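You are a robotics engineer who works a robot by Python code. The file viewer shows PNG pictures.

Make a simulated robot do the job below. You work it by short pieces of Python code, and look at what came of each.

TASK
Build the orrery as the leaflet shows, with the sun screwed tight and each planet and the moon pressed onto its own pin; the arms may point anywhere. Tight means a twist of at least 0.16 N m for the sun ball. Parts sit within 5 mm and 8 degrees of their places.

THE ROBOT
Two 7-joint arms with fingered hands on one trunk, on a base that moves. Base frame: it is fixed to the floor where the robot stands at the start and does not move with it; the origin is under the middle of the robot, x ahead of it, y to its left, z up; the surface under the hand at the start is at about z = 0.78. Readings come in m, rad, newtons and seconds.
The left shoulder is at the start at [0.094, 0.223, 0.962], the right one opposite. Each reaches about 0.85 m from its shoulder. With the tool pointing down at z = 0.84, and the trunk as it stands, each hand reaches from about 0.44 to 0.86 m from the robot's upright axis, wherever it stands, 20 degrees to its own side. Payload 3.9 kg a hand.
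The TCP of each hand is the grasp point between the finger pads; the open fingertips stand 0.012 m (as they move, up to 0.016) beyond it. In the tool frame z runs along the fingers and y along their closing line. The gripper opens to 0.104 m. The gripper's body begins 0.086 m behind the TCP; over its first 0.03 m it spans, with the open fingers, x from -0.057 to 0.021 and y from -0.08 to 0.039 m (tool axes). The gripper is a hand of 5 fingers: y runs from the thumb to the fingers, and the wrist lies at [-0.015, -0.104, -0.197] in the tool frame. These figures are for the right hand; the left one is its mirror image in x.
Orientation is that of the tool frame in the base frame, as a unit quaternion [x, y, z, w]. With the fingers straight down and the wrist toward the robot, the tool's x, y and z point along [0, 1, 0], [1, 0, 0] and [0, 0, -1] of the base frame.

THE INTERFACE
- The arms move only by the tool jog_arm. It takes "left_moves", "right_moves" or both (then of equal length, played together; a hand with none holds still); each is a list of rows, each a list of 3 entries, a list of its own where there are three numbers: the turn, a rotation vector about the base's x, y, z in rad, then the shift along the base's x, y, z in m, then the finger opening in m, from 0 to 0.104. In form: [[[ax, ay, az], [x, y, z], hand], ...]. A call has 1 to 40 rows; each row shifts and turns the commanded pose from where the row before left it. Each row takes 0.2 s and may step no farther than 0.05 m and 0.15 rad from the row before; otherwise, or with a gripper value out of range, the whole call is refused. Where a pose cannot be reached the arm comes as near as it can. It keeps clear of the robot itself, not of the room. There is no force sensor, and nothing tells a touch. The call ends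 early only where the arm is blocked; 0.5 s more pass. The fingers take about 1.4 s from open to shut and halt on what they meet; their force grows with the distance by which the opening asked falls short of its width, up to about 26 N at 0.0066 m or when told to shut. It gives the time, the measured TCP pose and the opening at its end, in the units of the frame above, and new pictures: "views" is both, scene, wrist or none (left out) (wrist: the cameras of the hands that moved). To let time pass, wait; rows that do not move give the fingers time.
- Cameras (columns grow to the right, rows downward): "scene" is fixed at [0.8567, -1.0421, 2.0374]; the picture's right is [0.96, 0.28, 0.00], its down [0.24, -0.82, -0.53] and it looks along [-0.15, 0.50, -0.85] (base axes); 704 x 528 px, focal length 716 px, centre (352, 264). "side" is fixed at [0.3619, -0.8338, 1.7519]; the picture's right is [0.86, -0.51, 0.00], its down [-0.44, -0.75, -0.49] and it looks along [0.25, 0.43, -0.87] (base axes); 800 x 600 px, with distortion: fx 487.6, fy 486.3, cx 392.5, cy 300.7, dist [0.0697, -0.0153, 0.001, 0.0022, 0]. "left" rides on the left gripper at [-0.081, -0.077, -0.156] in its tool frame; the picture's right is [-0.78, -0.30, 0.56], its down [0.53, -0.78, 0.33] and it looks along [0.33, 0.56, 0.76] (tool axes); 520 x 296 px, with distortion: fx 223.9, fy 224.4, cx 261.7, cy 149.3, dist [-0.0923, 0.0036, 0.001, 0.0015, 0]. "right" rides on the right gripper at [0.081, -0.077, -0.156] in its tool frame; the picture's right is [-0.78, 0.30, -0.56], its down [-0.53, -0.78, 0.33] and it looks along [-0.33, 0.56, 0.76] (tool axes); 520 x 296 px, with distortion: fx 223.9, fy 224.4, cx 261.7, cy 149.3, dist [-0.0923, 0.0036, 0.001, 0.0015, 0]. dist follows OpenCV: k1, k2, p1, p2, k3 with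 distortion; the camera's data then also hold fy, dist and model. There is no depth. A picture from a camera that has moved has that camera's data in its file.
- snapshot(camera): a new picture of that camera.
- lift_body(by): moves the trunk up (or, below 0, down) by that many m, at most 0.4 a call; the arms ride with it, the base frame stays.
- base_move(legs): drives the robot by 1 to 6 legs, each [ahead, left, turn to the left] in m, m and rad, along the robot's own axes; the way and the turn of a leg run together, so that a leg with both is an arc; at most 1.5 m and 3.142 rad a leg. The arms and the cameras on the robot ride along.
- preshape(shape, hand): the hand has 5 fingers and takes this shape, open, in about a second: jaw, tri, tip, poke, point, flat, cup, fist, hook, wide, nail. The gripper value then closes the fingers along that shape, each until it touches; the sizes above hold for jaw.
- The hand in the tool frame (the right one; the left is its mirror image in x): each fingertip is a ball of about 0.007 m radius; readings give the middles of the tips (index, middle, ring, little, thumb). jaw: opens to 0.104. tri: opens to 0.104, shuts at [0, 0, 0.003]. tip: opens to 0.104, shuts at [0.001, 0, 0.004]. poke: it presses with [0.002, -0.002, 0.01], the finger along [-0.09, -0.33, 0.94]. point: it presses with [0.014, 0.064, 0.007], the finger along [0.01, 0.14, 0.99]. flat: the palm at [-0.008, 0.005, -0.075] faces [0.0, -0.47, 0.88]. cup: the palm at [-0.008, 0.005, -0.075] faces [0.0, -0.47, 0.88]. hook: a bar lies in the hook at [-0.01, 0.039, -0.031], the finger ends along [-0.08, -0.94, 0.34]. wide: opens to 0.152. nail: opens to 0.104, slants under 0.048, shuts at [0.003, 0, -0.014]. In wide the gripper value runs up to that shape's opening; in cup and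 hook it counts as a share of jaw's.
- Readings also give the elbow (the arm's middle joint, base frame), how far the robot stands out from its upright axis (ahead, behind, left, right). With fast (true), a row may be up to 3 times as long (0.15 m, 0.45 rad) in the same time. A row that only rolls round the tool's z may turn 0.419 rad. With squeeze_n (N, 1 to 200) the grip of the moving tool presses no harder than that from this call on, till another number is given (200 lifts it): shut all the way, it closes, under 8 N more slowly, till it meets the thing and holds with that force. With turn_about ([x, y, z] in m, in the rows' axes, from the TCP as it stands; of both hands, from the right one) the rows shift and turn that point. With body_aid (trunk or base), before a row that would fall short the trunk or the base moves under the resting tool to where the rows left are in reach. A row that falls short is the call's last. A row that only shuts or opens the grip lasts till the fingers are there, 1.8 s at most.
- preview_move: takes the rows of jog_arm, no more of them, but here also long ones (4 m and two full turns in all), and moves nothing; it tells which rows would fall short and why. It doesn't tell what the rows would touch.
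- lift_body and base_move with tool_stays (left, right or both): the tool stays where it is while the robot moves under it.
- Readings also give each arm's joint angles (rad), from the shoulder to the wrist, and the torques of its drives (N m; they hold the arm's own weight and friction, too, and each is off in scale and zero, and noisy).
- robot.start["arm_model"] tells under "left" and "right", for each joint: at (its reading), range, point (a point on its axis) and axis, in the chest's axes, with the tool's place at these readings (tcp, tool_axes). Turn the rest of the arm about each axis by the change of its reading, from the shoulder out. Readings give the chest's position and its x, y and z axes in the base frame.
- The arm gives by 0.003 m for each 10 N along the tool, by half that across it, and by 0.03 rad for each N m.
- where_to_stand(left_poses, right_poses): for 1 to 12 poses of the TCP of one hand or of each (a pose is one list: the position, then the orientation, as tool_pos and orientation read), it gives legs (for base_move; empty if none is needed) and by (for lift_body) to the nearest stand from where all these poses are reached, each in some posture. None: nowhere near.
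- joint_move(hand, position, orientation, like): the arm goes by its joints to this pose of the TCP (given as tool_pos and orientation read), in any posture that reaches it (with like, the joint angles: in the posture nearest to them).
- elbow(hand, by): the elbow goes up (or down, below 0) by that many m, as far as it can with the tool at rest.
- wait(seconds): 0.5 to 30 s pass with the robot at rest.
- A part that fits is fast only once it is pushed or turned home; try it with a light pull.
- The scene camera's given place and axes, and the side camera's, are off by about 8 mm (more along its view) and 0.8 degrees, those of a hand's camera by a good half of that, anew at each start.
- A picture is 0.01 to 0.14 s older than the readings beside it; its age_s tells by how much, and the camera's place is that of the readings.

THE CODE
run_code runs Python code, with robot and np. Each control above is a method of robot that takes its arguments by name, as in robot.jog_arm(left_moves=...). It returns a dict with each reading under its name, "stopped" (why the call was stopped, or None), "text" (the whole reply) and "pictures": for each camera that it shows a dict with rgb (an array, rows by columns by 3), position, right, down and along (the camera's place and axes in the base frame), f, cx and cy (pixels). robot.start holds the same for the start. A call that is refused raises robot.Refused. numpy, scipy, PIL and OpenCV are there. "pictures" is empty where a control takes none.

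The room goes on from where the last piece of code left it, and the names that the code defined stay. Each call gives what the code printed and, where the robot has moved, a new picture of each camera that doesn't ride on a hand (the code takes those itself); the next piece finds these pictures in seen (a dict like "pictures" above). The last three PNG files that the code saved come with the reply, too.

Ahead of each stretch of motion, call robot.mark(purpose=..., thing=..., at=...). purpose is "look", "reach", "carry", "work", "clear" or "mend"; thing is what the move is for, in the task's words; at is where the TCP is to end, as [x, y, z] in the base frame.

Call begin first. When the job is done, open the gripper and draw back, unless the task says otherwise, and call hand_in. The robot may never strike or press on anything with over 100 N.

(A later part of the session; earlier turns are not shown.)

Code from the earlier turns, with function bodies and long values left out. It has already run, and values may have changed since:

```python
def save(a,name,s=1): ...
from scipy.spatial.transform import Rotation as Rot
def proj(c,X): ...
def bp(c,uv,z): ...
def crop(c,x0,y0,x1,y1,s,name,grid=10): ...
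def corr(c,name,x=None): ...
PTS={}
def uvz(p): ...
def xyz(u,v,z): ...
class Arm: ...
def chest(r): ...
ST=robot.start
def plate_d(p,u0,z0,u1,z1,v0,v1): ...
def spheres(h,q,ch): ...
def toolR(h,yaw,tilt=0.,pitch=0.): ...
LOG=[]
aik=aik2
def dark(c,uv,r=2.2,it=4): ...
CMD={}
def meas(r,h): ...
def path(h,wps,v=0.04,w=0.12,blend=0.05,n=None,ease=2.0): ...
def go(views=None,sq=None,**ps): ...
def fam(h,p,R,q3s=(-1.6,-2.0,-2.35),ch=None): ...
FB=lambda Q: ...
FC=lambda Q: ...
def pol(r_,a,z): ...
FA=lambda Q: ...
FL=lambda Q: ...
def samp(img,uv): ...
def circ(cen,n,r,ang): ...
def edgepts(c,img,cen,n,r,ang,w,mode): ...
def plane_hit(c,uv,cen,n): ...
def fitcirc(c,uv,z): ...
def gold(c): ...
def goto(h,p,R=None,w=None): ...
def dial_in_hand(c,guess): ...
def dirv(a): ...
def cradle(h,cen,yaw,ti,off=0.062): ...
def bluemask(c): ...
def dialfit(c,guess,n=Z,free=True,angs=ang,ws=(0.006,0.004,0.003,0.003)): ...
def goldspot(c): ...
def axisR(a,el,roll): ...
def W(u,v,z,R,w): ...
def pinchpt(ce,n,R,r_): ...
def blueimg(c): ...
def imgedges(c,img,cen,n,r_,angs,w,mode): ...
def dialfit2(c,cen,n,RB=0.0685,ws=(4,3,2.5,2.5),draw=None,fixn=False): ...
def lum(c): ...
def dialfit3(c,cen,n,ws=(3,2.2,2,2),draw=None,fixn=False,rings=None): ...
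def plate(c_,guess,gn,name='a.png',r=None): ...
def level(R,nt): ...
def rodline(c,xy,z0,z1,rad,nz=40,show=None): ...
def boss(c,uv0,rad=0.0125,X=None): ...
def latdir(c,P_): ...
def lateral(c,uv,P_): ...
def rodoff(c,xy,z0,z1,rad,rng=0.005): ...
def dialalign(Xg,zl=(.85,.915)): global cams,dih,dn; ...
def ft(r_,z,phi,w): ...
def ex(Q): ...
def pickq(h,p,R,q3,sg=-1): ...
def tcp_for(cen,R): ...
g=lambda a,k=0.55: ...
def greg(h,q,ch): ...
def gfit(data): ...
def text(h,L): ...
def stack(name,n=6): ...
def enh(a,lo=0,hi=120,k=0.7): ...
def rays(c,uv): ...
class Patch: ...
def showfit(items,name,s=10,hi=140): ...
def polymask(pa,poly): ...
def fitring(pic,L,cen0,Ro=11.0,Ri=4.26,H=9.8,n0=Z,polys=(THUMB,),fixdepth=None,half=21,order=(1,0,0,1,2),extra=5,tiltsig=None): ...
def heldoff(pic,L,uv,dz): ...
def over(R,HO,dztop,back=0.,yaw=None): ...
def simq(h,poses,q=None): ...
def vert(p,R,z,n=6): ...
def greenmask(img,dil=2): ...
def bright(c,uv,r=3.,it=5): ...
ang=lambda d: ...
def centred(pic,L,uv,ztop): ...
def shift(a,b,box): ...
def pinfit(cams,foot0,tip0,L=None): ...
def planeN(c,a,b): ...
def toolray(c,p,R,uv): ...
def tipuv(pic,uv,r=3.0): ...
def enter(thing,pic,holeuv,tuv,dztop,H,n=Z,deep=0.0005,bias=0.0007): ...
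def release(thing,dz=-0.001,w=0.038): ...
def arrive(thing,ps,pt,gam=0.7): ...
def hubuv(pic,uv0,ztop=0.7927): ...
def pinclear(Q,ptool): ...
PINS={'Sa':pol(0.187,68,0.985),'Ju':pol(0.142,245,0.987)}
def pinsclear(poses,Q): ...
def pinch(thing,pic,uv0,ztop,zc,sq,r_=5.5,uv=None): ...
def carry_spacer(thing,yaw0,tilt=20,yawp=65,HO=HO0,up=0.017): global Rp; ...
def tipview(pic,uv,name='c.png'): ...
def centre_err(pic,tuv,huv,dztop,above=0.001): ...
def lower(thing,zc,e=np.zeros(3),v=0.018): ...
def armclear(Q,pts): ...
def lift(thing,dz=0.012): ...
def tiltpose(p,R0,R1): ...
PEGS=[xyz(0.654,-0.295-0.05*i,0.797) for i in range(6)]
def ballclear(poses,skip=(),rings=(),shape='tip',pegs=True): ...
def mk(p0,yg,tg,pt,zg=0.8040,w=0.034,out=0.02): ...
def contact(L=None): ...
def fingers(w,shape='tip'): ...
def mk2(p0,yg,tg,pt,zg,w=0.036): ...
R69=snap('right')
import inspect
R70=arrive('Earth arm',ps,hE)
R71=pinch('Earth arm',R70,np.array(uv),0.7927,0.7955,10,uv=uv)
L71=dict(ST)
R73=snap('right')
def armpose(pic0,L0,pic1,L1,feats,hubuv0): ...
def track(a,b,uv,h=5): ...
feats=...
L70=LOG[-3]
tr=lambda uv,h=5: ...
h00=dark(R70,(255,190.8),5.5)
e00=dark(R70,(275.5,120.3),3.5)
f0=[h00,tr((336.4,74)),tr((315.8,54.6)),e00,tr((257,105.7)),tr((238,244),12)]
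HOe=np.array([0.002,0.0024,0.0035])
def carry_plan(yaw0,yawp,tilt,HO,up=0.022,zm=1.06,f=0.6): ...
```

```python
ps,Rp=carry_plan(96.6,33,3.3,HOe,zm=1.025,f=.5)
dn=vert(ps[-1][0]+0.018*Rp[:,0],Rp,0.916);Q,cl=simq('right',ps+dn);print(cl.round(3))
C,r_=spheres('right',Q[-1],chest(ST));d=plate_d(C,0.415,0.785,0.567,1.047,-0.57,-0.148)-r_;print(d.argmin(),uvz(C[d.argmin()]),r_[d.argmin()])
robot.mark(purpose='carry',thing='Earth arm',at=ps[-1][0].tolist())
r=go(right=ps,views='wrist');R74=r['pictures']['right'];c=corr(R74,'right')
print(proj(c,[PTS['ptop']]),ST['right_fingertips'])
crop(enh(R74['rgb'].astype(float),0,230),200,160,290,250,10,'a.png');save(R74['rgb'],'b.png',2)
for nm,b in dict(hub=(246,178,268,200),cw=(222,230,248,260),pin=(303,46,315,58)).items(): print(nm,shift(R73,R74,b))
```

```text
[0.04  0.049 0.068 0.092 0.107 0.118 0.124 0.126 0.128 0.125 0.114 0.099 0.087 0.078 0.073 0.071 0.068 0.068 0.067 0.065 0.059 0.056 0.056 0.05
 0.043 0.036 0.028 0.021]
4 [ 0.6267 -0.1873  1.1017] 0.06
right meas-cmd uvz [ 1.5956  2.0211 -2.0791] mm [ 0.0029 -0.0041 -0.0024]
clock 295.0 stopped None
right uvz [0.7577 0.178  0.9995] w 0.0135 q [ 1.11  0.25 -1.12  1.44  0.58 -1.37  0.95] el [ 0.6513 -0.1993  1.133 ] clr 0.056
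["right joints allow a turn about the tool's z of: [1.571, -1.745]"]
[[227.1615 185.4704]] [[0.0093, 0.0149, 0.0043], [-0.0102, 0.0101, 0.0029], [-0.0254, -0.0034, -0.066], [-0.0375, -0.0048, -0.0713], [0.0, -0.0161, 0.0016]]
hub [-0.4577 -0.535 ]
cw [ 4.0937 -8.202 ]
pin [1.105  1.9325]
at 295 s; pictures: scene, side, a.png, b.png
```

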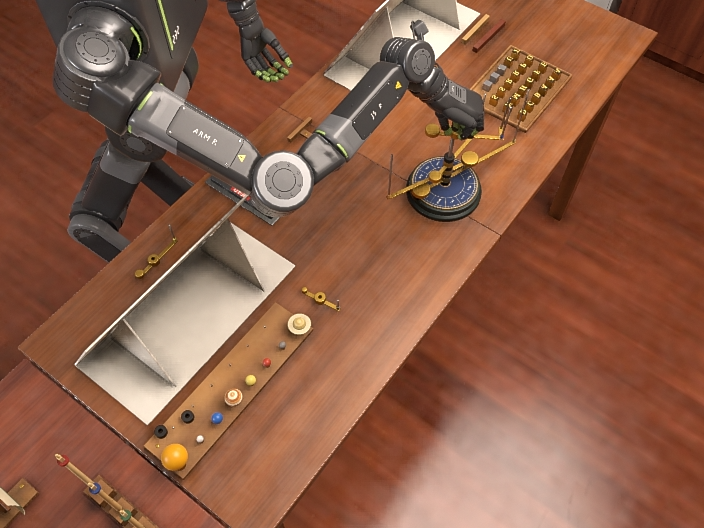

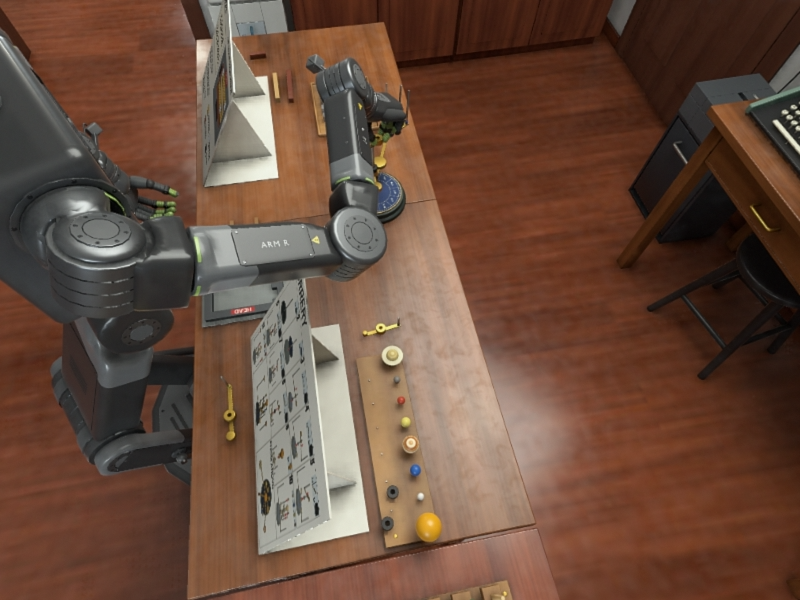

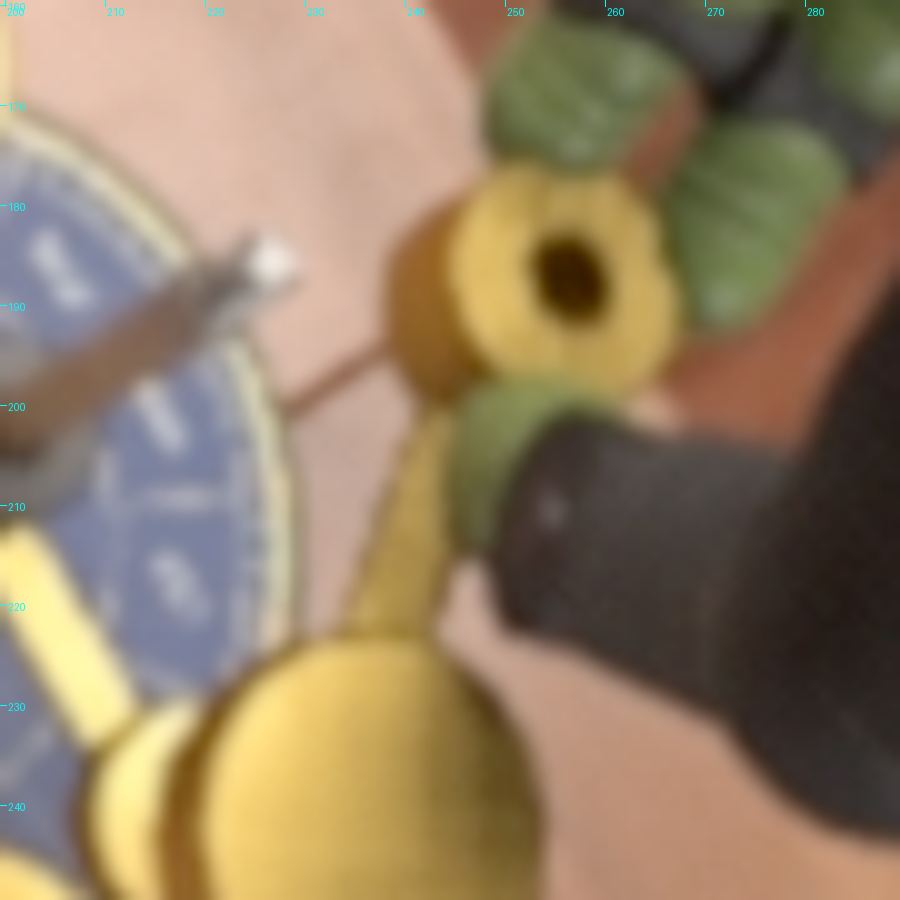

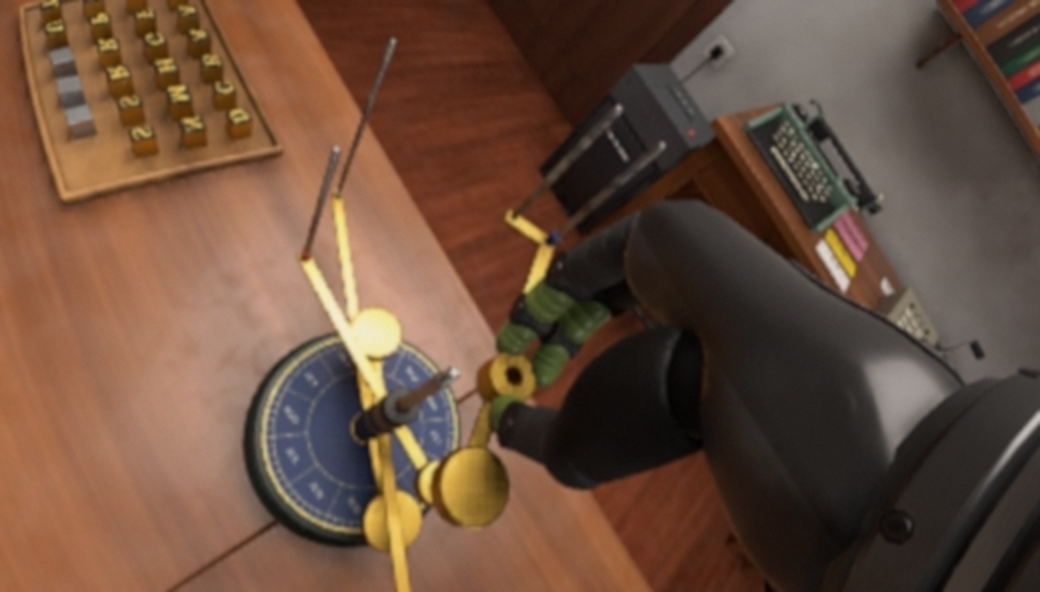

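```python
h2=dark(R74,(256.6,187.3),5.5);tu=tipuv(R74,(226.6,185.6));print(h2,tu,bright(R74,(226.6,185.6)))
save(np.hstack([np.array(crop(x['rgb'],245,40,345,130,6,None)) for x in (R73,R74)]),'a.png')
save(np.hstack([np.array(crop(enh(x['rgb'].astype(float),0,200),210,215,265,270,10,None)) for x in (R73,R74)]),'b.png')
tipview(R74,tu)
```

```text
[256.6667 187.4068] [227.1475 185.429 ] [227.3392 185.2864]
at 295 s; pictures: a.png, b.png, c.png
```

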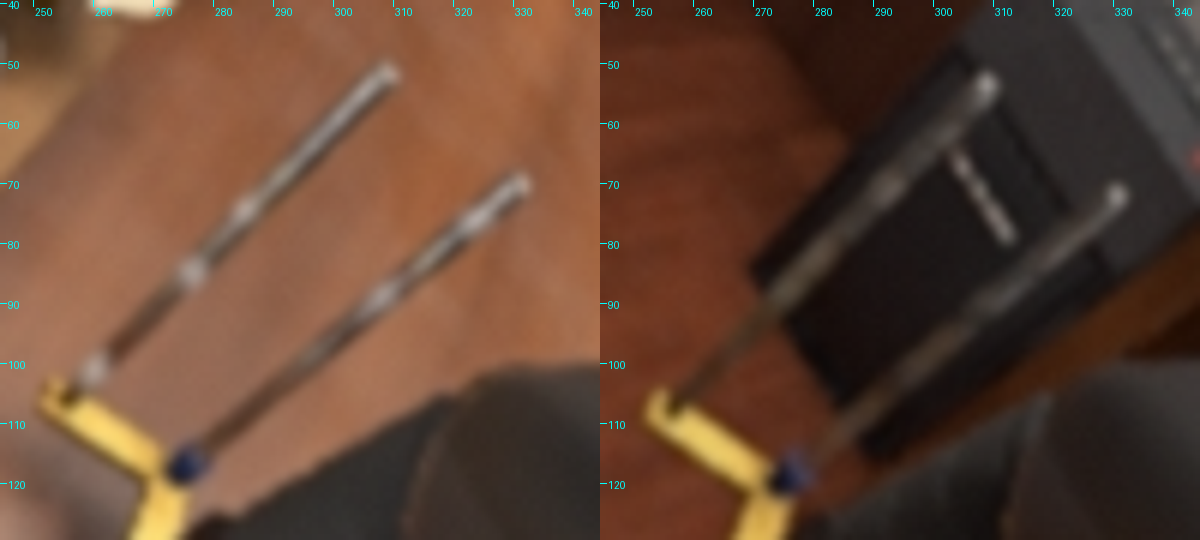

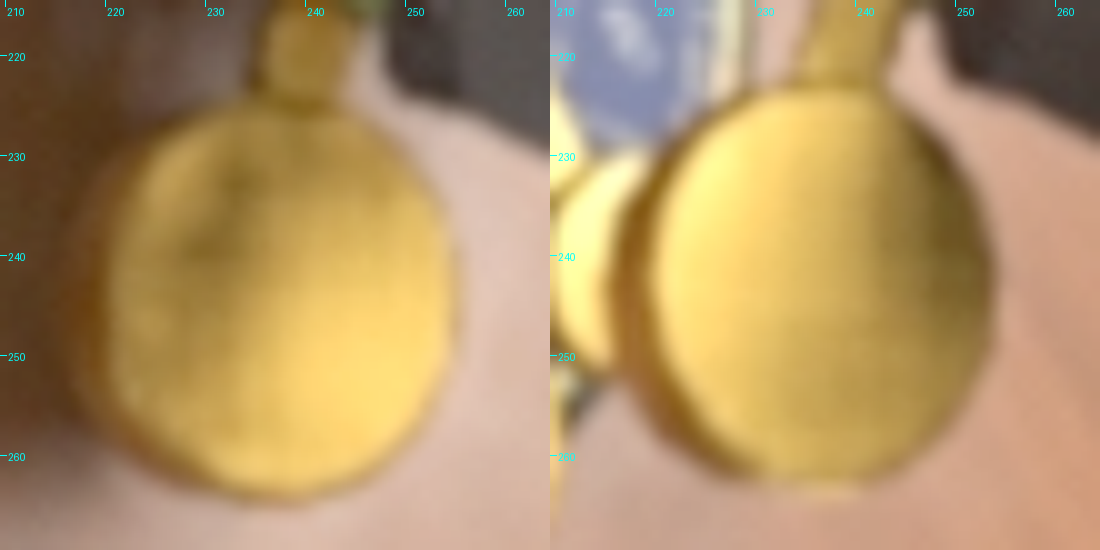

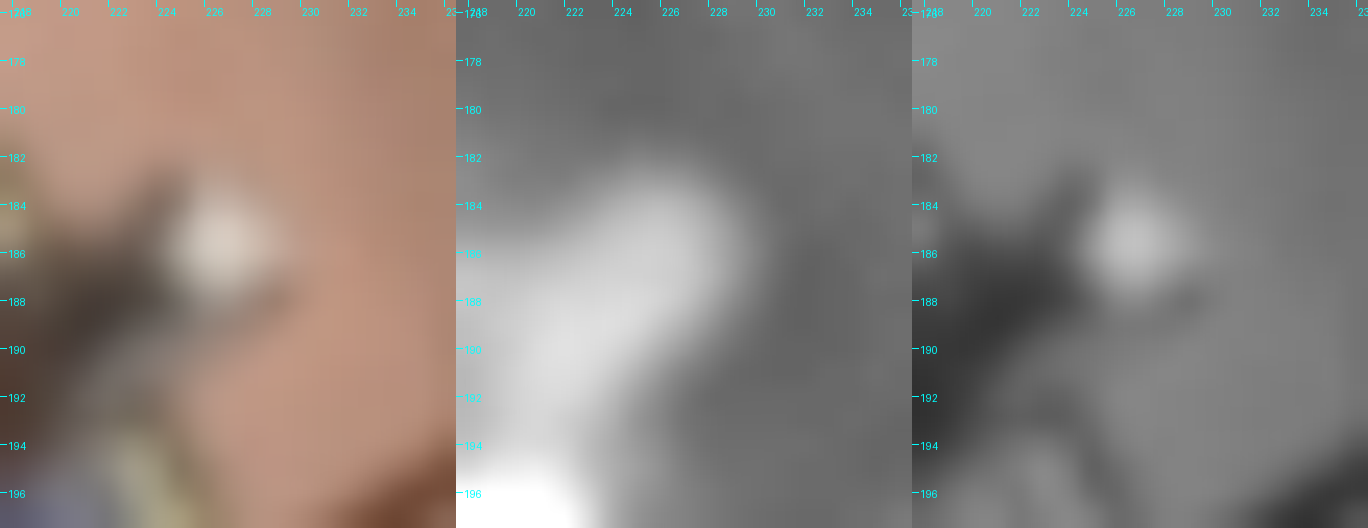

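```python
u2=[h2,(330.7,72),(308.9,53.4),(276.4,118.7),(256.2,107.7),(237.7,242.6)]
zz=[0.7927,0.8662,0.8662,0.7848,0.7823,0.7908]
HOe2,ne2,_=armpose(R70,L70,R74,ST,[(a,z,b) for a,z,b in zip(f0,zz,u2)],h00)
p,R=meas(ST,'right');nw=R@ne2;print(HOe2*1000,ne2,uvz(nw))
```

```text
rot deg (tool) [ 0.21 -3.55  0.55] shift [-0.4772  2.2428 -1.2305] res [-0.39  0.51 -0.   -0.39  0.14  0.18 -0.01  0.25 -0.01 -0.14  0.18 -0.3  -0.1   0.45 -0.25]
model uvz rel hub [array([0., 0., 0.]), array([-0.0115,  0.0876,  0.0735]), array([-0.0351,  0.0848,  0.0735]), array([-0.0112,  0.088 , -0.0079]), array([-0.0363,  0.0844, -0.0104]), array([ 0.0064, -0.0454, -0.0019])]
[0.0724 2.3359 4.372 ] [ 0.0647  0.0117 -0.9978] [0.0018 0.0094 1.    ]
at 295 s; pictures: none, as the robot has not moved
```

```python
for dz in(-.0005,-.0015,-.003,-.0044): print(dz,heldoff(R74,ST,h2,dz)*1000)
R75=enter('Earth arm',R74,h2,(226.7,185.5),-0.002,0.015,n=nw,deep=0.0005,bias=0.0)
contact()
```

```text
-0.0005 [1.7256 1.0166 0.6059]
-0.0015 [1.2475 1.5143 1.5824]
-0.003 [0.5303 2.2609 3.0473]
-0.0044 [-0.1391  2.9577  4.4144]
tip [0.7467 0.1944 0.9762] top [0.7585 0.1799 0.9975] step [-11.8412  14.6112   0.    ] dz -0.02180000000000004 gap 0.006300688310602154
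right meas-cmd uvz [1.4006 0.1503 0.7209] mm [ 0.0029 -0.0041 -0.0024]
clock 297.2 stopped None
right uvz [0.7456 0.1906 0.9805] w 0.0138 q [ 1.08  0.21 -1.14  1.41  0.53 -1.35  0.98] el [ 0.6397 -0.1854  1.1237] clr 0.046
["right joints allow a turn about the tool's z of: [1.396, -1.745]"]
[[0.0093, 0.0149, 0.0043], [-0.0102, 0.0105, 0.0034], [-0.0254, -0.0034, -0.066], [-0.0375, -0.0048, -0.0713], [-0.0017, -0.0148, 0.0022]] [13.85, -1.45, 8.75, 3.72, -0.45, 0.57, -0.06]
F uvz [-0.3  0.2  1.4] M [-0.16  0.05 -0.1 ]
Fz only 1.8 at offset [-0.093 -0.111  0.   ] res [-0.24  0.79  0.34  0.27  0.06  0.07 -0.14]
at 297 s; pictures: scene, side, a.png
```

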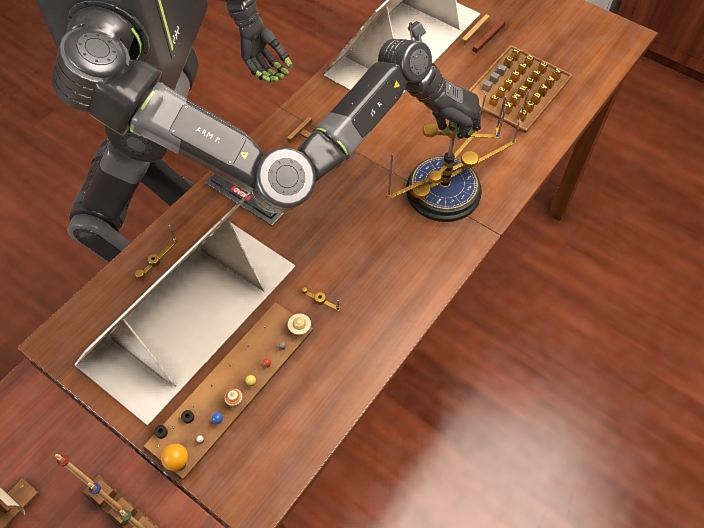

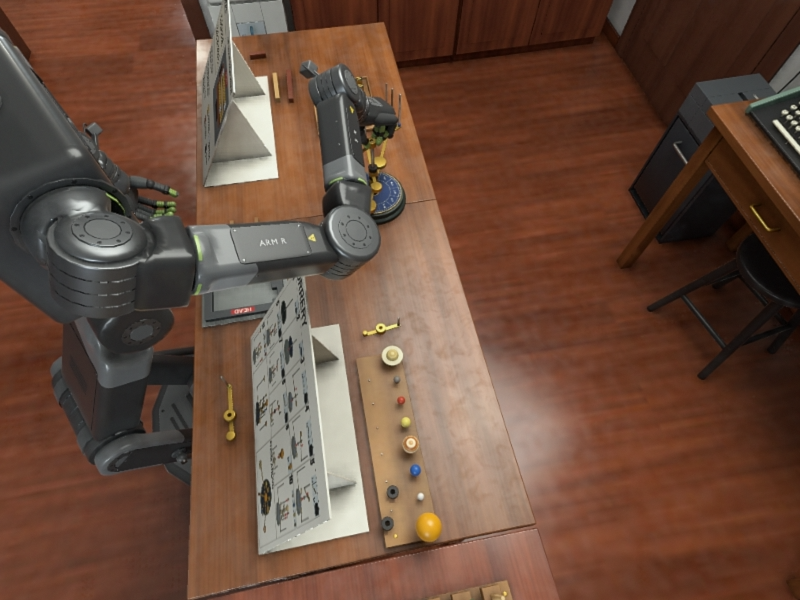

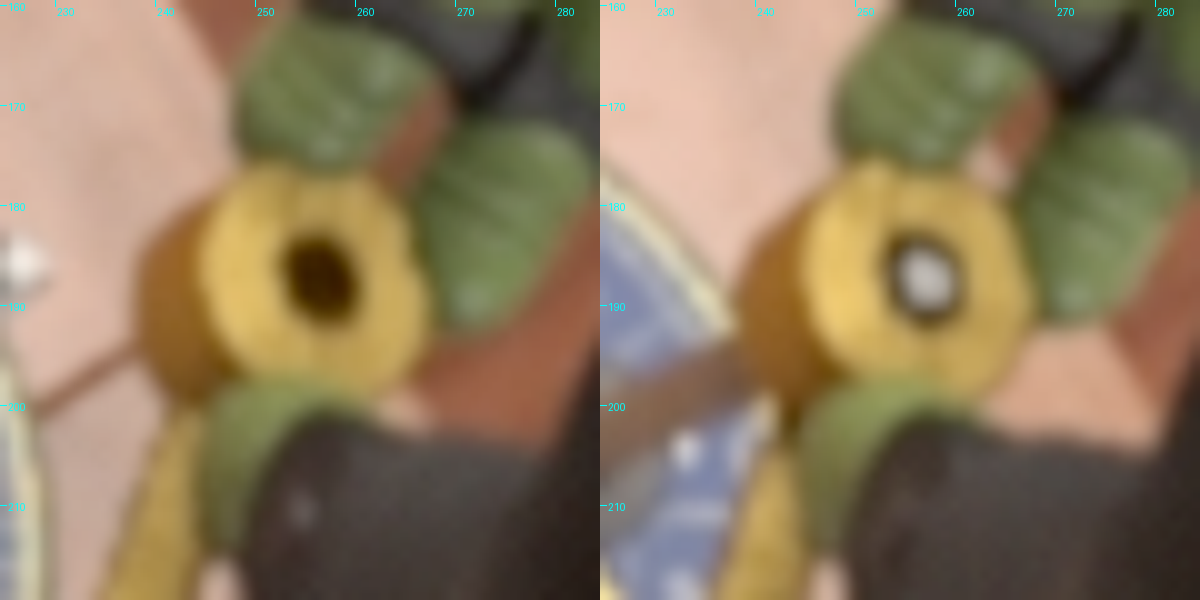

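```python
R76=lower('Earth arm',0.9165,e=xyz(0.0,0.0005,0));contact()
```

```text
right meas-cmd uvz [ 4.3394 -0.2363  0.    ] mm [ 0.0035 -0.0085 -0.0041]
clock 299.1 stopped None
right uvz [0.7485 0.1907 0.9165] w 0.0127 q [ 1.    0.2  -1.2   1.32  0.46 -1.21  1.  ] el [ 0.6268 -0.1894  1.0991] clr 0.021
["right joints allow a turn about the tool's z of: [1.222, -1.571]"]
[[0.0086, 0.0144, 0.0042], [-0.0094, 0.0107, 0.004], [-0.0254, -0.0034, -0.066], [-0.0375, -0.0048, -0.0713], [-0.0016, -0.0153, 0.0028]] [12.24, -3.24, 6.92, 4.46, 0.52, 0.54, -0.03]
dial [0.7469 0.1924 0.813 ] (0.09622912068736467, [52, 56])
F uvz [ 2.8 -0.3  3.2] M [-0.11 -0.09 -0.11]
Fz only 2.9 at offset [ 0.213 -0.088  0.   ] res [-0.39 -0.64 -1.09  1.    0.17  0.18 -0.41]
at 299 s; pictures: scene, side, b.png, a.png
```

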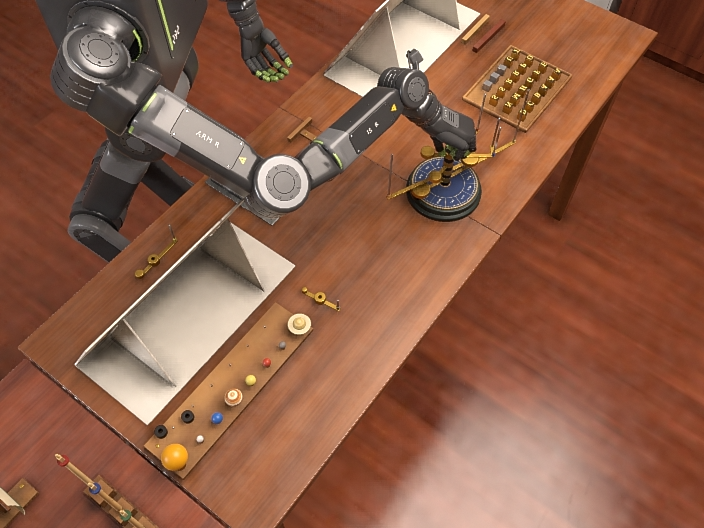

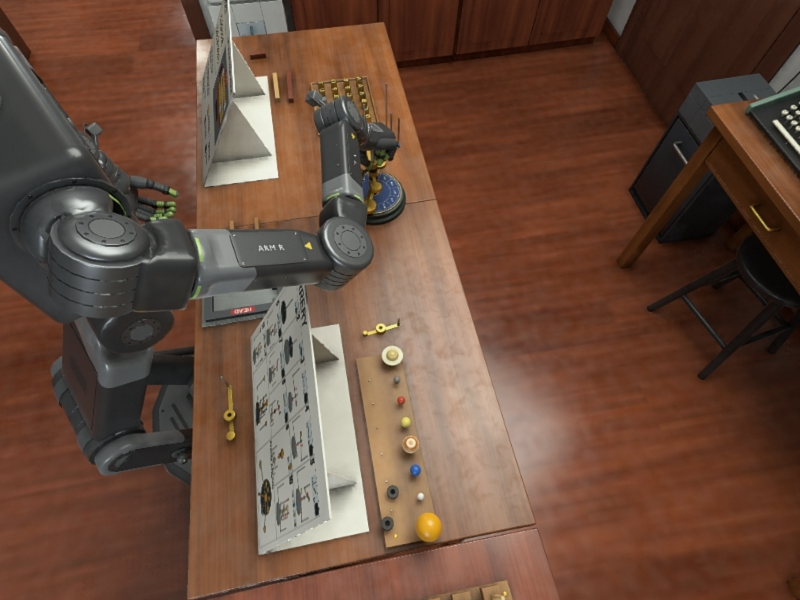

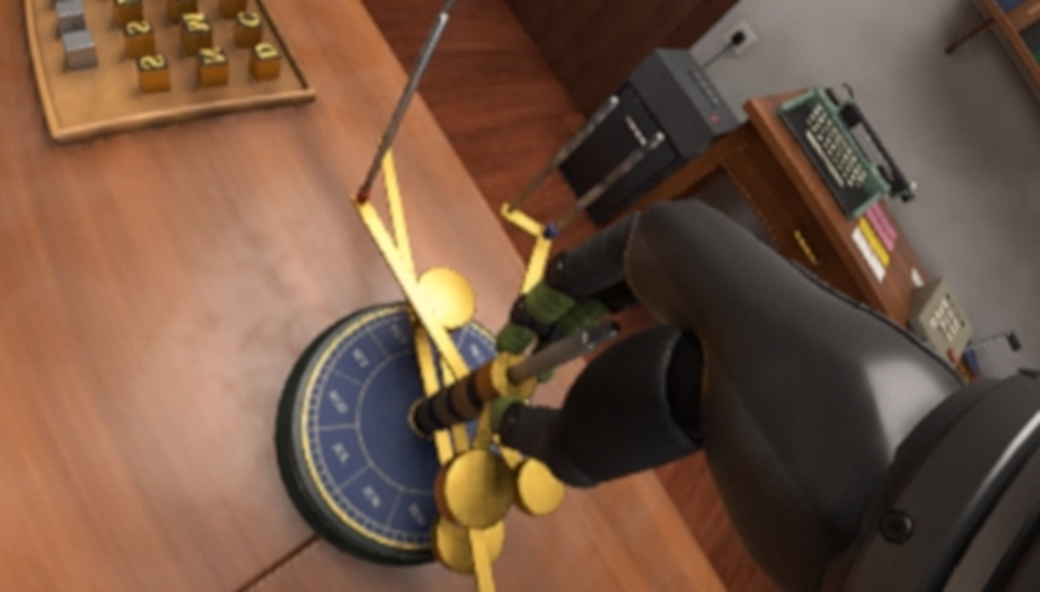

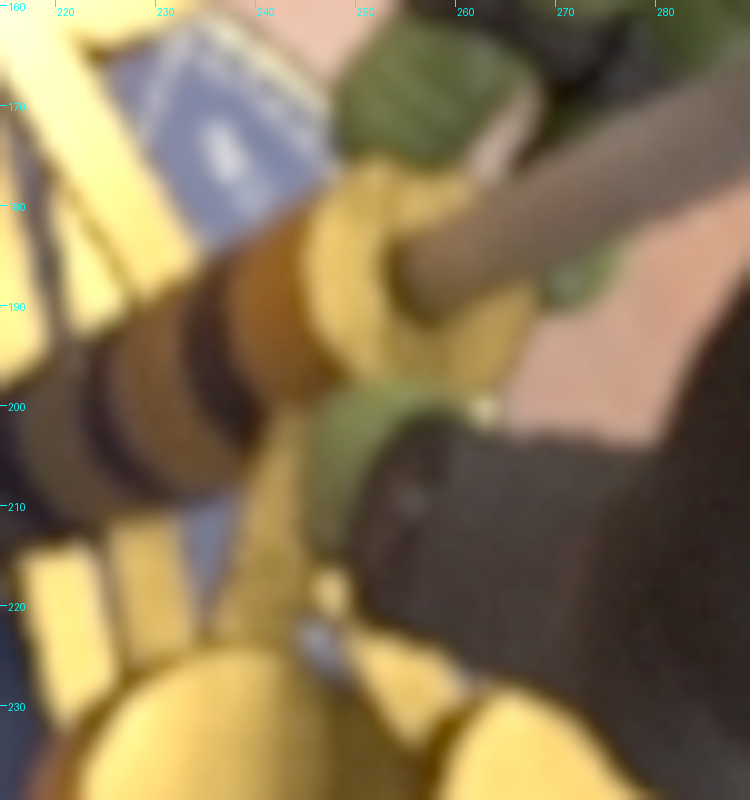

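```python
print(uvz(PTS['s5']),uvz(PTS['s6']),[uvz(x)[:2] for x in PEGS])
c=corr(R69,'right');print(proj(c,[PTS['s5']]+list(PEGS)))
s5=bp(c,dark(R69,(39,202.5),3.5),0.7991);print(uvz(s5))
for uv in((50.5,179.5),(7.5,227),(91.5,140.5),(126.5,109)): print(uvz(bp(c,bright(R69,uv,2.5),0.797)))
PINS['Ea']=pol(0.088,33,0.986);PINS['Mo']=pol(0.091,48,0.986)
def plan_to(p0,yg,tg,pt,zg,w,pitch=0,yaw0=33,top=1.012):
    Rg=toolR('right',yg,tg,pitch);pg=tcp_for(pt,Rg);pg[2]=zg
    return path('right',[(np.r_[p0[:2],top-0.02],None,0.036),(np.r_[p0[:2],top+.01]+xyz(0.01,-0.05,0),None,None),(xyz(0.78,-0.2,1.03),toolR('right',yaw0+(yg-yaw0)*.7,tg,pitch),None),(pg+xyz(0.02,0.01,.12),Rg,w),(pg+[0,0,.035],None,None),(pg+[0,0,.008],None,None)],v=0.042,w=0.13,blend=0.04)+[(pg,Rg,w)]
p0=CMD['right'][0]
for shape in('tri','tip'):
  for yg in(50,60,70,80,90):
    for tg in(0,10):
        ps=plan_to(p0,yg,tg,s5,0.802,0.032);Q,cl=simq('right',ps)
        print(shape,yg,tg,len(ps),cl[5:].min().round(3),Q[-1].round(2),ballclear(ps[-3:]+[(ps[-1][0],ps[-1][1],0.018)],rings=('s6',),shape=shape))
```

```text
[ 0.661  -0.5137  0.7991] [ 0.6424 -0.5623  0.7991] [array([ 0.654, -0.295]), array([ 0.654, -0.345]), array([ 0.654, -0.395]), array([ 0.654, -0.445]), array([ 0.654, -0.495]), array([ 0.654, -0.545])]
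[[ 38.1597 200.449 ]
 [179.9776  62.9094]
 [155.6844  82.6201]
 [126.1861 107.4253]
 [ 90.5147 138.9132]
 [ 48.6874 178.6777]
 [  5.0147 226.529 ]]
[ 0.6597 -0.5139  0.7991]
[ 0.6547 -0.4938  0.797 ]
[ 0.6545 -0.5436  0.797 ]
[ 0.6542 -0.444   0.797 ]
[ 0.6549 -0.3944  0.797 ]
tri 50 0 25 -0.118 [ 1.62  1.9  -2.55  1.53  2.84 -0.45 -1.87] (0.0071, 'peg', 3, 2)
tri 50 10 25 -0.216 [ 1.63  1.85 -2.54  1.42  2.82 -0.64 -1.72] (0.0061, 'bEa', 14, 2)
tri 60 0 25 -0.22 [ 1.49  1.84 -2.44  1.5   2.83 -0.55 -1.95] (0.0037, 'peg', 3, 2)
tri 60 10 25 -0.24 [ 1.57  1.77 -2.52  1.38  2.83 -0.74 -1.83] (0.0036, 'peg', 3, 2)
tri 70 0 25 -0.207 [ 1.51  1.8  -2.46  1.44  2.81 -0.67 -2.05] (0.0012, 'peg', 3, 2)
tri 70 10 25 -0.224 [ 1.56  1.7  -2.55  1.32  2.84 -0.84 -1.95] (0.0012, 'peg', 3, 2)
tri 80 0 25 -0.188 [ 1.49  1.73 -2.47  1.38  2.81 -0.77 -2.17] (0.0005, 'peg', 3, 2)
tri 80 10 25 -0.211 [ 1.52  1.63 -2.55  1.27  2.84 -0.92 -2.06] (0.0005, 'peg', 3, 2)
tri 90 0 25 -0.12 [ 1.52  1.66 -2.55  1.31  2.84 -0.88 -2.32] (-0.0012, 'peg', 0, 3)
tri 90 10 25 0.024 [ 0.33  1.48 -1.37  1.07  2.84 -1.1  -2.21] (-0.0012, 'peg', 0, 3)
tip 50 0 25 -0.118 [ 1.62  1.9  -2.55  1.53  2.84 -0.45 -1.87] (0.0071, 'peg', 3, 2)
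tip 50 10 25 -0.216 [ 1.63  1.85 -2.54  1.42  2.82 -0.64 -1.72] (0.007, 'peg', 3, 2)
tip 60 0 25 -0.22 [ 1.49  1.84 -2.44  1.5   2.83 -0.55 -1.95] (0.0037, 'peg', 3, 2)
tip 60 10 25 -0.24 [ 1.57  1.77 -2.52  1.38  2.83 -0.74 -1.83] (0.0036, 'peg', 3, 2)
tip 70 0 25 -0.207 [ 1.51  1.8  -2.46  1.44  2.81 -0.67 -2.05] (0.0012, 'peg', 3, 2)
tip 70 10 25 -0.224 [ 1.56  1.7  -2.55  1.32  2.84 -0.84 -1.95] (0.0012, 'peg', 3, 2)
tip 80 0 25 -0.188 [ 1.49  1.73 -2.47  1.38  2.81 -0.77 -2.17] (0.0005, 'peg', 3, 2)
tip 80 10 25 -0.211 [ 1.52  1.63 -2.55  1.27  2.84 -0.92 -2.06] (0.0005, 'peg', 3, 2)
tip 90 0 25 -0.12 [ 1.52  1.66 -2.55  1.31  2.84 -0.88 -2.32] (-0.0012, 'peg', 0, 3)
tip 90 10 25 0.024 [ 0.33  1.48 -1.37  1.07  2.84 -1.1  -2.21] (-0.0012, 'peg', 0, 3)
at 299 s; pictures: none, as the robot has not moved
```

```python
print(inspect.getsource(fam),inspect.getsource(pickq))
print([ (j['range']) for j in robot.start['arm_model']['right']['joints']] if 'joints' in robot.start['arm_model']['right'] else robot.start['arm_model']['right'].keys())
for L in LOG:
    if 'right_tool_pos' in L:
        x=uvz(L['right_tool_pos'])
        if x[2]<0.81 and x[1]<-0.25 and L['right_width']>0.025 and L['clock']>150:
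            R=Rot.from_quat(L['right_orientation']).as_matrix();print(L['clock'],x,'yaw %.0f'%ang(R[:,1]),'tilt %.0f'%np.degrees(np.arcsin(R[2,0])),np.round(L['right_joint angles'],2),uvz(L['right_elbow']))
```

```text
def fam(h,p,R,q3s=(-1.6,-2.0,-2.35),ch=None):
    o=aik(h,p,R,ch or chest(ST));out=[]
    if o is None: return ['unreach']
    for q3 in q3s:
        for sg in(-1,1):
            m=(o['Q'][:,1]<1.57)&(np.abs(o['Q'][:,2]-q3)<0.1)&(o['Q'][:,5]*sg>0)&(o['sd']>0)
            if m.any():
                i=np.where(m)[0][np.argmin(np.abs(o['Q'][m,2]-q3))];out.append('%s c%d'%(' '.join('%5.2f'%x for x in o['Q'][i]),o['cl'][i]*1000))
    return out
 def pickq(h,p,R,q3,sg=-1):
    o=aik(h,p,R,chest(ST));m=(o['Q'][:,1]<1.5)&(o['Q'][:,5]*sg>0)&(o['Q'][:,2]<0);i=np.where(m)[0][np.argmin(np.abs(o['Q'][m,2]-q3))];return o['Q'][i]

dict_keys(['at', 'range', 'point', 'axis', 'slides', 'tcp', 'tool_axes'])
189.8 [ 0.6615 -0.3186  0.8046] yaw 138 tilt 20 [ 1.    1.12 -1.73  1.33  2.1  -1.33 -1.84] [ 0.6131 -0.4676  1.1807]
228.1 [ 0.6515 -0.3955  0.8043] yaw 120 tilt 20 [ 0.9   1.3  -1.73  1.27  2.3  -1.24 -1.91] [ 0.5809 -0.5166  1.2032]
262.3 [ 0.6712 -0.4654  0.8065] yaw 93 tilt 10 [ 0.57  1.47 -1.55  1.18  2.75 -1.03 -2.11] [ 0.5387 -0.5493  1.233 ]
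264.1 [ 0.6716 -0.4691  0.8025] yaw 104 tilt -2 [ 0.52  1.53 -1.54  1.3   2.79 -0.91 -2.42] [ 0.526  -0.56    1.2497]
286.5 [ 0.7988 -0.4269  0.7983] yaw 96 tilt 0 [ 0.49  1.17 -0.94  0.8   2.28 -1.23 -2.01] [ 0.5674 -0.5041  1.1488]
at 299 s; pictures: none, as the robot has not moved
```

```python
print(robot.start['arm_model']['right']['range'])
for nm,pt in(('s5',s5),('s6',PTS['s6'])):
  for yg,tg,pg_ in((20,0,0),(40,0,0),(50,0,0),(50,10,0),(60,0,0),(70,0,0),(70,10,0),(80,0,0),(90,0,0),(100,0,0),(120,10,0),(140,10,0),(160,10,0),(175,10,0)):
    Rg=toolR('right',yg,tg,pg_);p=tcp_for(pt,Rg);p[2]=0.802
    o=aik('right',p,Rg,chest(ST))
    if o is None: print(nm,yg,tg,'unreach');continue
    m=(o['cl']>0.01)&(o['sd']>0)
    Qm=o['Q'][m];print(nm,yg,tg,m.sum(),[' '.join('%.2f'%x for x in q)+' c%d'%(c_*1000) for q,c_ in list(zip(Qm,o['cl'][m]))[::max(1,m.sum()//3)]][:4])
```

```text
[[-1.15192, 2.96706], [-0.40143, 2.56563], [-2.56563, 2.56563], [0.03491, 2.51327], [-2.86234, 2.86234], [-2.00713, 2.00713], [-3.00197, 3.00197]]
s5 20 0 0 []
s5 40 0 0 []
s5 50 0 0 []
s5 50 10 16 ['0.96 0.57 2.21 1.32 -0.87 -1.83 -2.47 c11', '1.24 0.78 2.45 1.32 -1.30 -1.54 -2.63 c14', '1.08 0.64 2.31 1.32 2.09 1.72 0.59 c14', '1.35 0.88 2.54 1.32 1.69 1.41 0.49 c14']
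s5 60 0 0 []
s5 70 0 0 []
s5 70 10 20 ['0.92 0.56 2.12 1.18 -0.97 -1.89 -2.65 c21', '1.24 0.78 2.45 1.18 -1.51 -1.55 -2.77 c26', '1.08 0.66 2.29 1.18 1.89 1.73 0.41 c26', '0.60 1.55 -1.80 1.18 0.05 0.91 0.96 c17']
s5 80 0 19 ['0.89 0.50 2.07 1.28 -0.88 -1.94 -2.91 c11', '1.06 0.60 2.24 1.28 1.98 1.77 0.13 c17', '1.39 0.86 2.53 1.28 1.48 1.39 0.06 c17', '-0.63 1.62 -0.64 1.28 0.18 0.82 0.62 c12']
s5 90 0 14 ['-1.07 1.46 0.08 1.22 2.81 -0.94 -2.32 c11', '1.07 0.60 2.23 1.22 1.88 1.77 0.02 c30', '1.29 0.76 2.44 1.22 1.54 1.52 -0.01 c30', '-1.07 1.46 0.08 1.22 -0.33 0.94 0.82 c11']
s5 100 0 19 ['-0.24 1.53 -0.82 1.17 2.85 -1.01 -2.46 c22', '1.08 0.60 2.22 1.17 1.78 1.75 -0.08 c47', '1.39 0.84 2.55 1.17 1.26 1.40 -0.06 c47', '2.90 1.61 2.33 1.17 -0.29 1.01 0.68 c22']
s5 120 10 24 ['1.27 1.34 -2.44 1.02 2.75 -1.23 -2.52 c55', '0.98 0.49 2.01 1.02 1.72 1.83 -0.09 c31', '1.33 0.74 2.55 1.02 0.99 1.43 -0.01 c55']
s5 140 10 38 ['0.93 0.38 1.87 1.06 -1.45 -1.81 2.78 c16', '1.15 1.34 -2.17 1.06 2.40 -1.30 -2.58 c45', '1.18 0.50 2.22 1.06 1.24 1.54 -0.33 c45', '0.09 1.30 -0.68 1.06 -1.21 1.53 0.72 c24']
s5 160 10 34 ['0.99 0.28 1.88 1.17 -1.64 -1.64 2.49 c22', '1.18 1.33 -2.15 1.17 2.14 -1.32 -2.68 c34', '1.25 0.41 2.24 1.17 1.06 1.35 -0.56 c34', '0.11 1.28 -0.66 1.17 -1.45 1.60 0.57 c21']
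s5 175 10 36 ['0.97 0.17 1.83 1.27 -1.65 -1.54 2.27 c10', '1.19 1.34 -2.12 1.27 1.94 -1.33 -2.74 c25', '1.30 0.34 2.27 1.27 0.96 1.18 -0.73 c25']
s6 20 0 0 []
s6 40 0 0 []
s6 50 0 0 []
s6 50 10 0 []
s6 60 0 0 []
s6 70 0 31 ['1.26 0.94 2.54 1.20 -1.54 -1.47 -2.99 c10', '2.41 1.51 2.41 1.20 0.50 0.90 0.49 c14', '0.39 1.61 -1.76 1.20 -2.77 -0.88 -2.58 c14', '2.38 2.30 -2.44 1.20 -1.31 1.27 1.38 c10']
s6 70 10 33 ['0.89 0.74 2.25 1.02 -1.11 -1.84 -2.68 c13', '-0.80 1.11 0.35 1.02 2.24 -1.23 -1.81 c14', '-0.68 1.49 -0.51 1.02 0.01 1.05 0.92 c25']
s6 80 0 24 ['0.93 0.70 2.25 1.14 -1.11 -1.83 -2.99 c12', '0.93 0.70 2.25 1.14 2.03 1.83 0.15 c12', '-1.12 1.27 0.30 1.14 -0.51 1.01 0.95 c21']
s6 90 0 24 ['-1.04 1.40 0.06 1.08 2.80 -1.07 -2.40 c21', '0.99 0.74 2.29 1.08 1.84 1.77 0.02 c25', '-1.05 1.45 -0.03 1.08 -0.23 1.05 0.68 c23']
s6 100 0 23 ['-0.71 1.47 -0.35 1.03 2.82 -1.13 -2.53 c24', '0.90 0.68 2.17 1.03 1.92 1.86 -0.06 c23', '0.62 1.53 -1.85 1.03 -0.09 1.11 0.49 c29', '-0.79 1.22 0.20 1.03 -0.86 1.28 0.84 c11']
s6 120 10 23 ['1.12 1.36 -2.38 0.89 2.82 -1.30 -2.65 c46', '0.87 0.61 2.01 0.89 1.78 1.86 -0.11 c16', '1.18 0.80 2.48 0.89 1.12 1.54 -0.07 c46', '0.02 1.37 -0.82 0.89 -0.84 1.43 0.69 c22']
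s6 140 10 36 ['0.90 0.51 1.93 0.97 -1.50 -1.78 2.74 c17', '0.84 1.39 -1.85 0.97 2.35 -1.36 -2.68 c35', '1.18 0.66 2.34 0.97 1.09 1.49 -0.34 c35']
s6 160 10 36 ['0.92 0.38 1.88 1.11 -1.60 -1.65 2.43 c13', '1.15 1.38 -2.19 1.11 2.17 -1.31 -2.80 c25', '1.22 0.54 2.29 1.11 1.00 1.32 -0.61 c25']
s6 175 10 36 ['0.96 0.29 1.90 1.23 -1.69 -1.48 2.21 c16', '1.20 1.40 -2.19 1.23 1.96 -1.29 -2.86 c21', '1.28 0.47 2.31 1.23 0.90 1.13 -0.78 c21']
at 299 s; pictures: none, as the robot has not moved
```

```python
PEGS=[xyz(0.6546,v,0.797) for v in(-0.294,-0.344,-0.3944,-0.444,-0.4938,-0.5436)]
_f0=fingers
def fingers(w,shape='tip'):
    C,r=_f0(w,shape)
    if shape=='tri':
        C=C.copy();C[0:3,0]+=[.0084,.007,.004];C[-3:,0]+=[.002,.001,0]
    return C,r
def plan_to(p0,yg,tg,pt,zg,w,pitch=0,yaw0=33,top=1.012,f=.55):
    Rg=toolR('right',yg,tg,pitch);pg=tcp_for(pt,Rg);pg[2]=zg
    return path('right',[(np.r_[p0[:2],top-0.02],None,0.036),(np.r_[p0[:2],top+.01]+xyz(0.01,-0.05,0),None,None),(xyz(0.78,-0.2,1.03),toolR('right',yaw0+(yg-yaw0)*f,tg,pitch),None),(pg+xyz(0.025,0.01,.12),Rg,w),(pg+[0,0,.035],None,None),(pg+[0,0,.008],None,None)],v=0.042,w=0.14,blend=0.04)+[(pg,Rg,w)]
for yg in(150,160,170):
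    for tg in(0,6,12):
        ps=plan_to(p0,yg,tg,s5,0.802,0.031);Q,cl=simq('right',ps)
        print(yg,tg,len(ps),cl[3:].min().round(3),Q[-1].round(2),ballclear(ps[-3:]+[(ps[-1][0],ps[-1][1],0.018)],rings=('s6',),shape='tri'),ballclear(ps[-3:],rings=('s6',),shape='tri',pegs=False))
```

```text
150 0 25 0.033 [ 0.35  1.41 -1.15  1.12  2.16 -1.37 -2.73] (-0.002, 'peg', 13, 3) (0.0133, 'bMo', 4, 2)
150 6 25 0.036 [ 0.35  1.37 -1.08  1.12  2.03 -1.44 -2.6 ] (-0.0021, 'peg', 13, 3) (0.0126, 'bMo', 4, 2)
150 12 25 0.035 [ 0.36  1.32 -1.04  1.1   1.91 -1.51 -2.49] (-0.002, 'peg', 13, 3) (0.012, 'bMo', 4, 2)
160 0 25 0.029 [ 0.37  1.39 -1.13  1.15  2.03 -1.41 -2.8 ] (0.0013, 'peg', 13, 3) (0.0125, 'bMo', 4, 2)
160 6 25 0.031 [ 0.37  1.36 -1.09  1.16  1.91 -1.46 -2.67] (0.0012, 'peg', 13, 3) (0.0125, 'bMo', 4, 2)
160 12 25 0.033 [ 0.39  1.32 -1.07  1.17  1.81 -1.52 -2.56] (0.0013, 'peg', 13, 3) (0.0126, 'bMo', 4, 2)
170 0 26 0.026 [ 0.39  1.38 -1.13  1.19  1.91 -1.44 -2.87] (0.0046, 'peg', 13, 3) (0.0135, 'bMo', 4, 2)
170 6 26 0.026 [ 0.4   1.36 -1.11  1.22  1.81 -1.48 -2.74] (0.0045, 'peg', 13, 3) (0.0142, 'bMo', 4, 2)
170 12 26 0.027 [ 0.41  1.33 -1.1   1.24  1.71 -1.53 -2.62] (0.0046, 'peg', 13, 3) (0.0149, 'bMo', 4, 2)
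at 299 s; pictures: none, as the robot has not moved
```

```python
p0,R77=release('Earth arm',dz=-0.0012,w=0.034)
print(ST['right_fingertips']);save(R77['rgb'],'b.png',2);crop(enh(R77['rgb'].astype(float),0,220),215,140,320,240,9,'a.png')
c=corr(R77,'right');print(proj(c,[PTS['ptop'],np.r_[PTS['ptop'][:2],0.9128]]))
```

```text
right meas-cmd uvz [ 2.0309  2.0088 -1.1   ] mm [ 0.0029 -0.0041 -0.0024]
clock 300.8 stopped None
right uvz [0.7462 0.193  0.9142] w 0.0361 q [ 1.    0.19 -1.2   1.32  0.46 -1.21  1.  ] el [ 0.6263 -0.1871  1.1001] clr 0.020
["right joints allow a turn about the tool's z of: [1.222, -1.571]"]
[[0.0079, 0.0255, 0.0042], [-0.0086, 0.0239, 0.0047], [-0.0251, -0.007, -0.0562], [-0.0366, -0.0076, -0.063], [0.0016, -0.0239, 0.002]]
[[308.8908 161.6324]
 [257.4356 187.0954]]
at 301 s; pictures: scene, side, b.png, a.png
```

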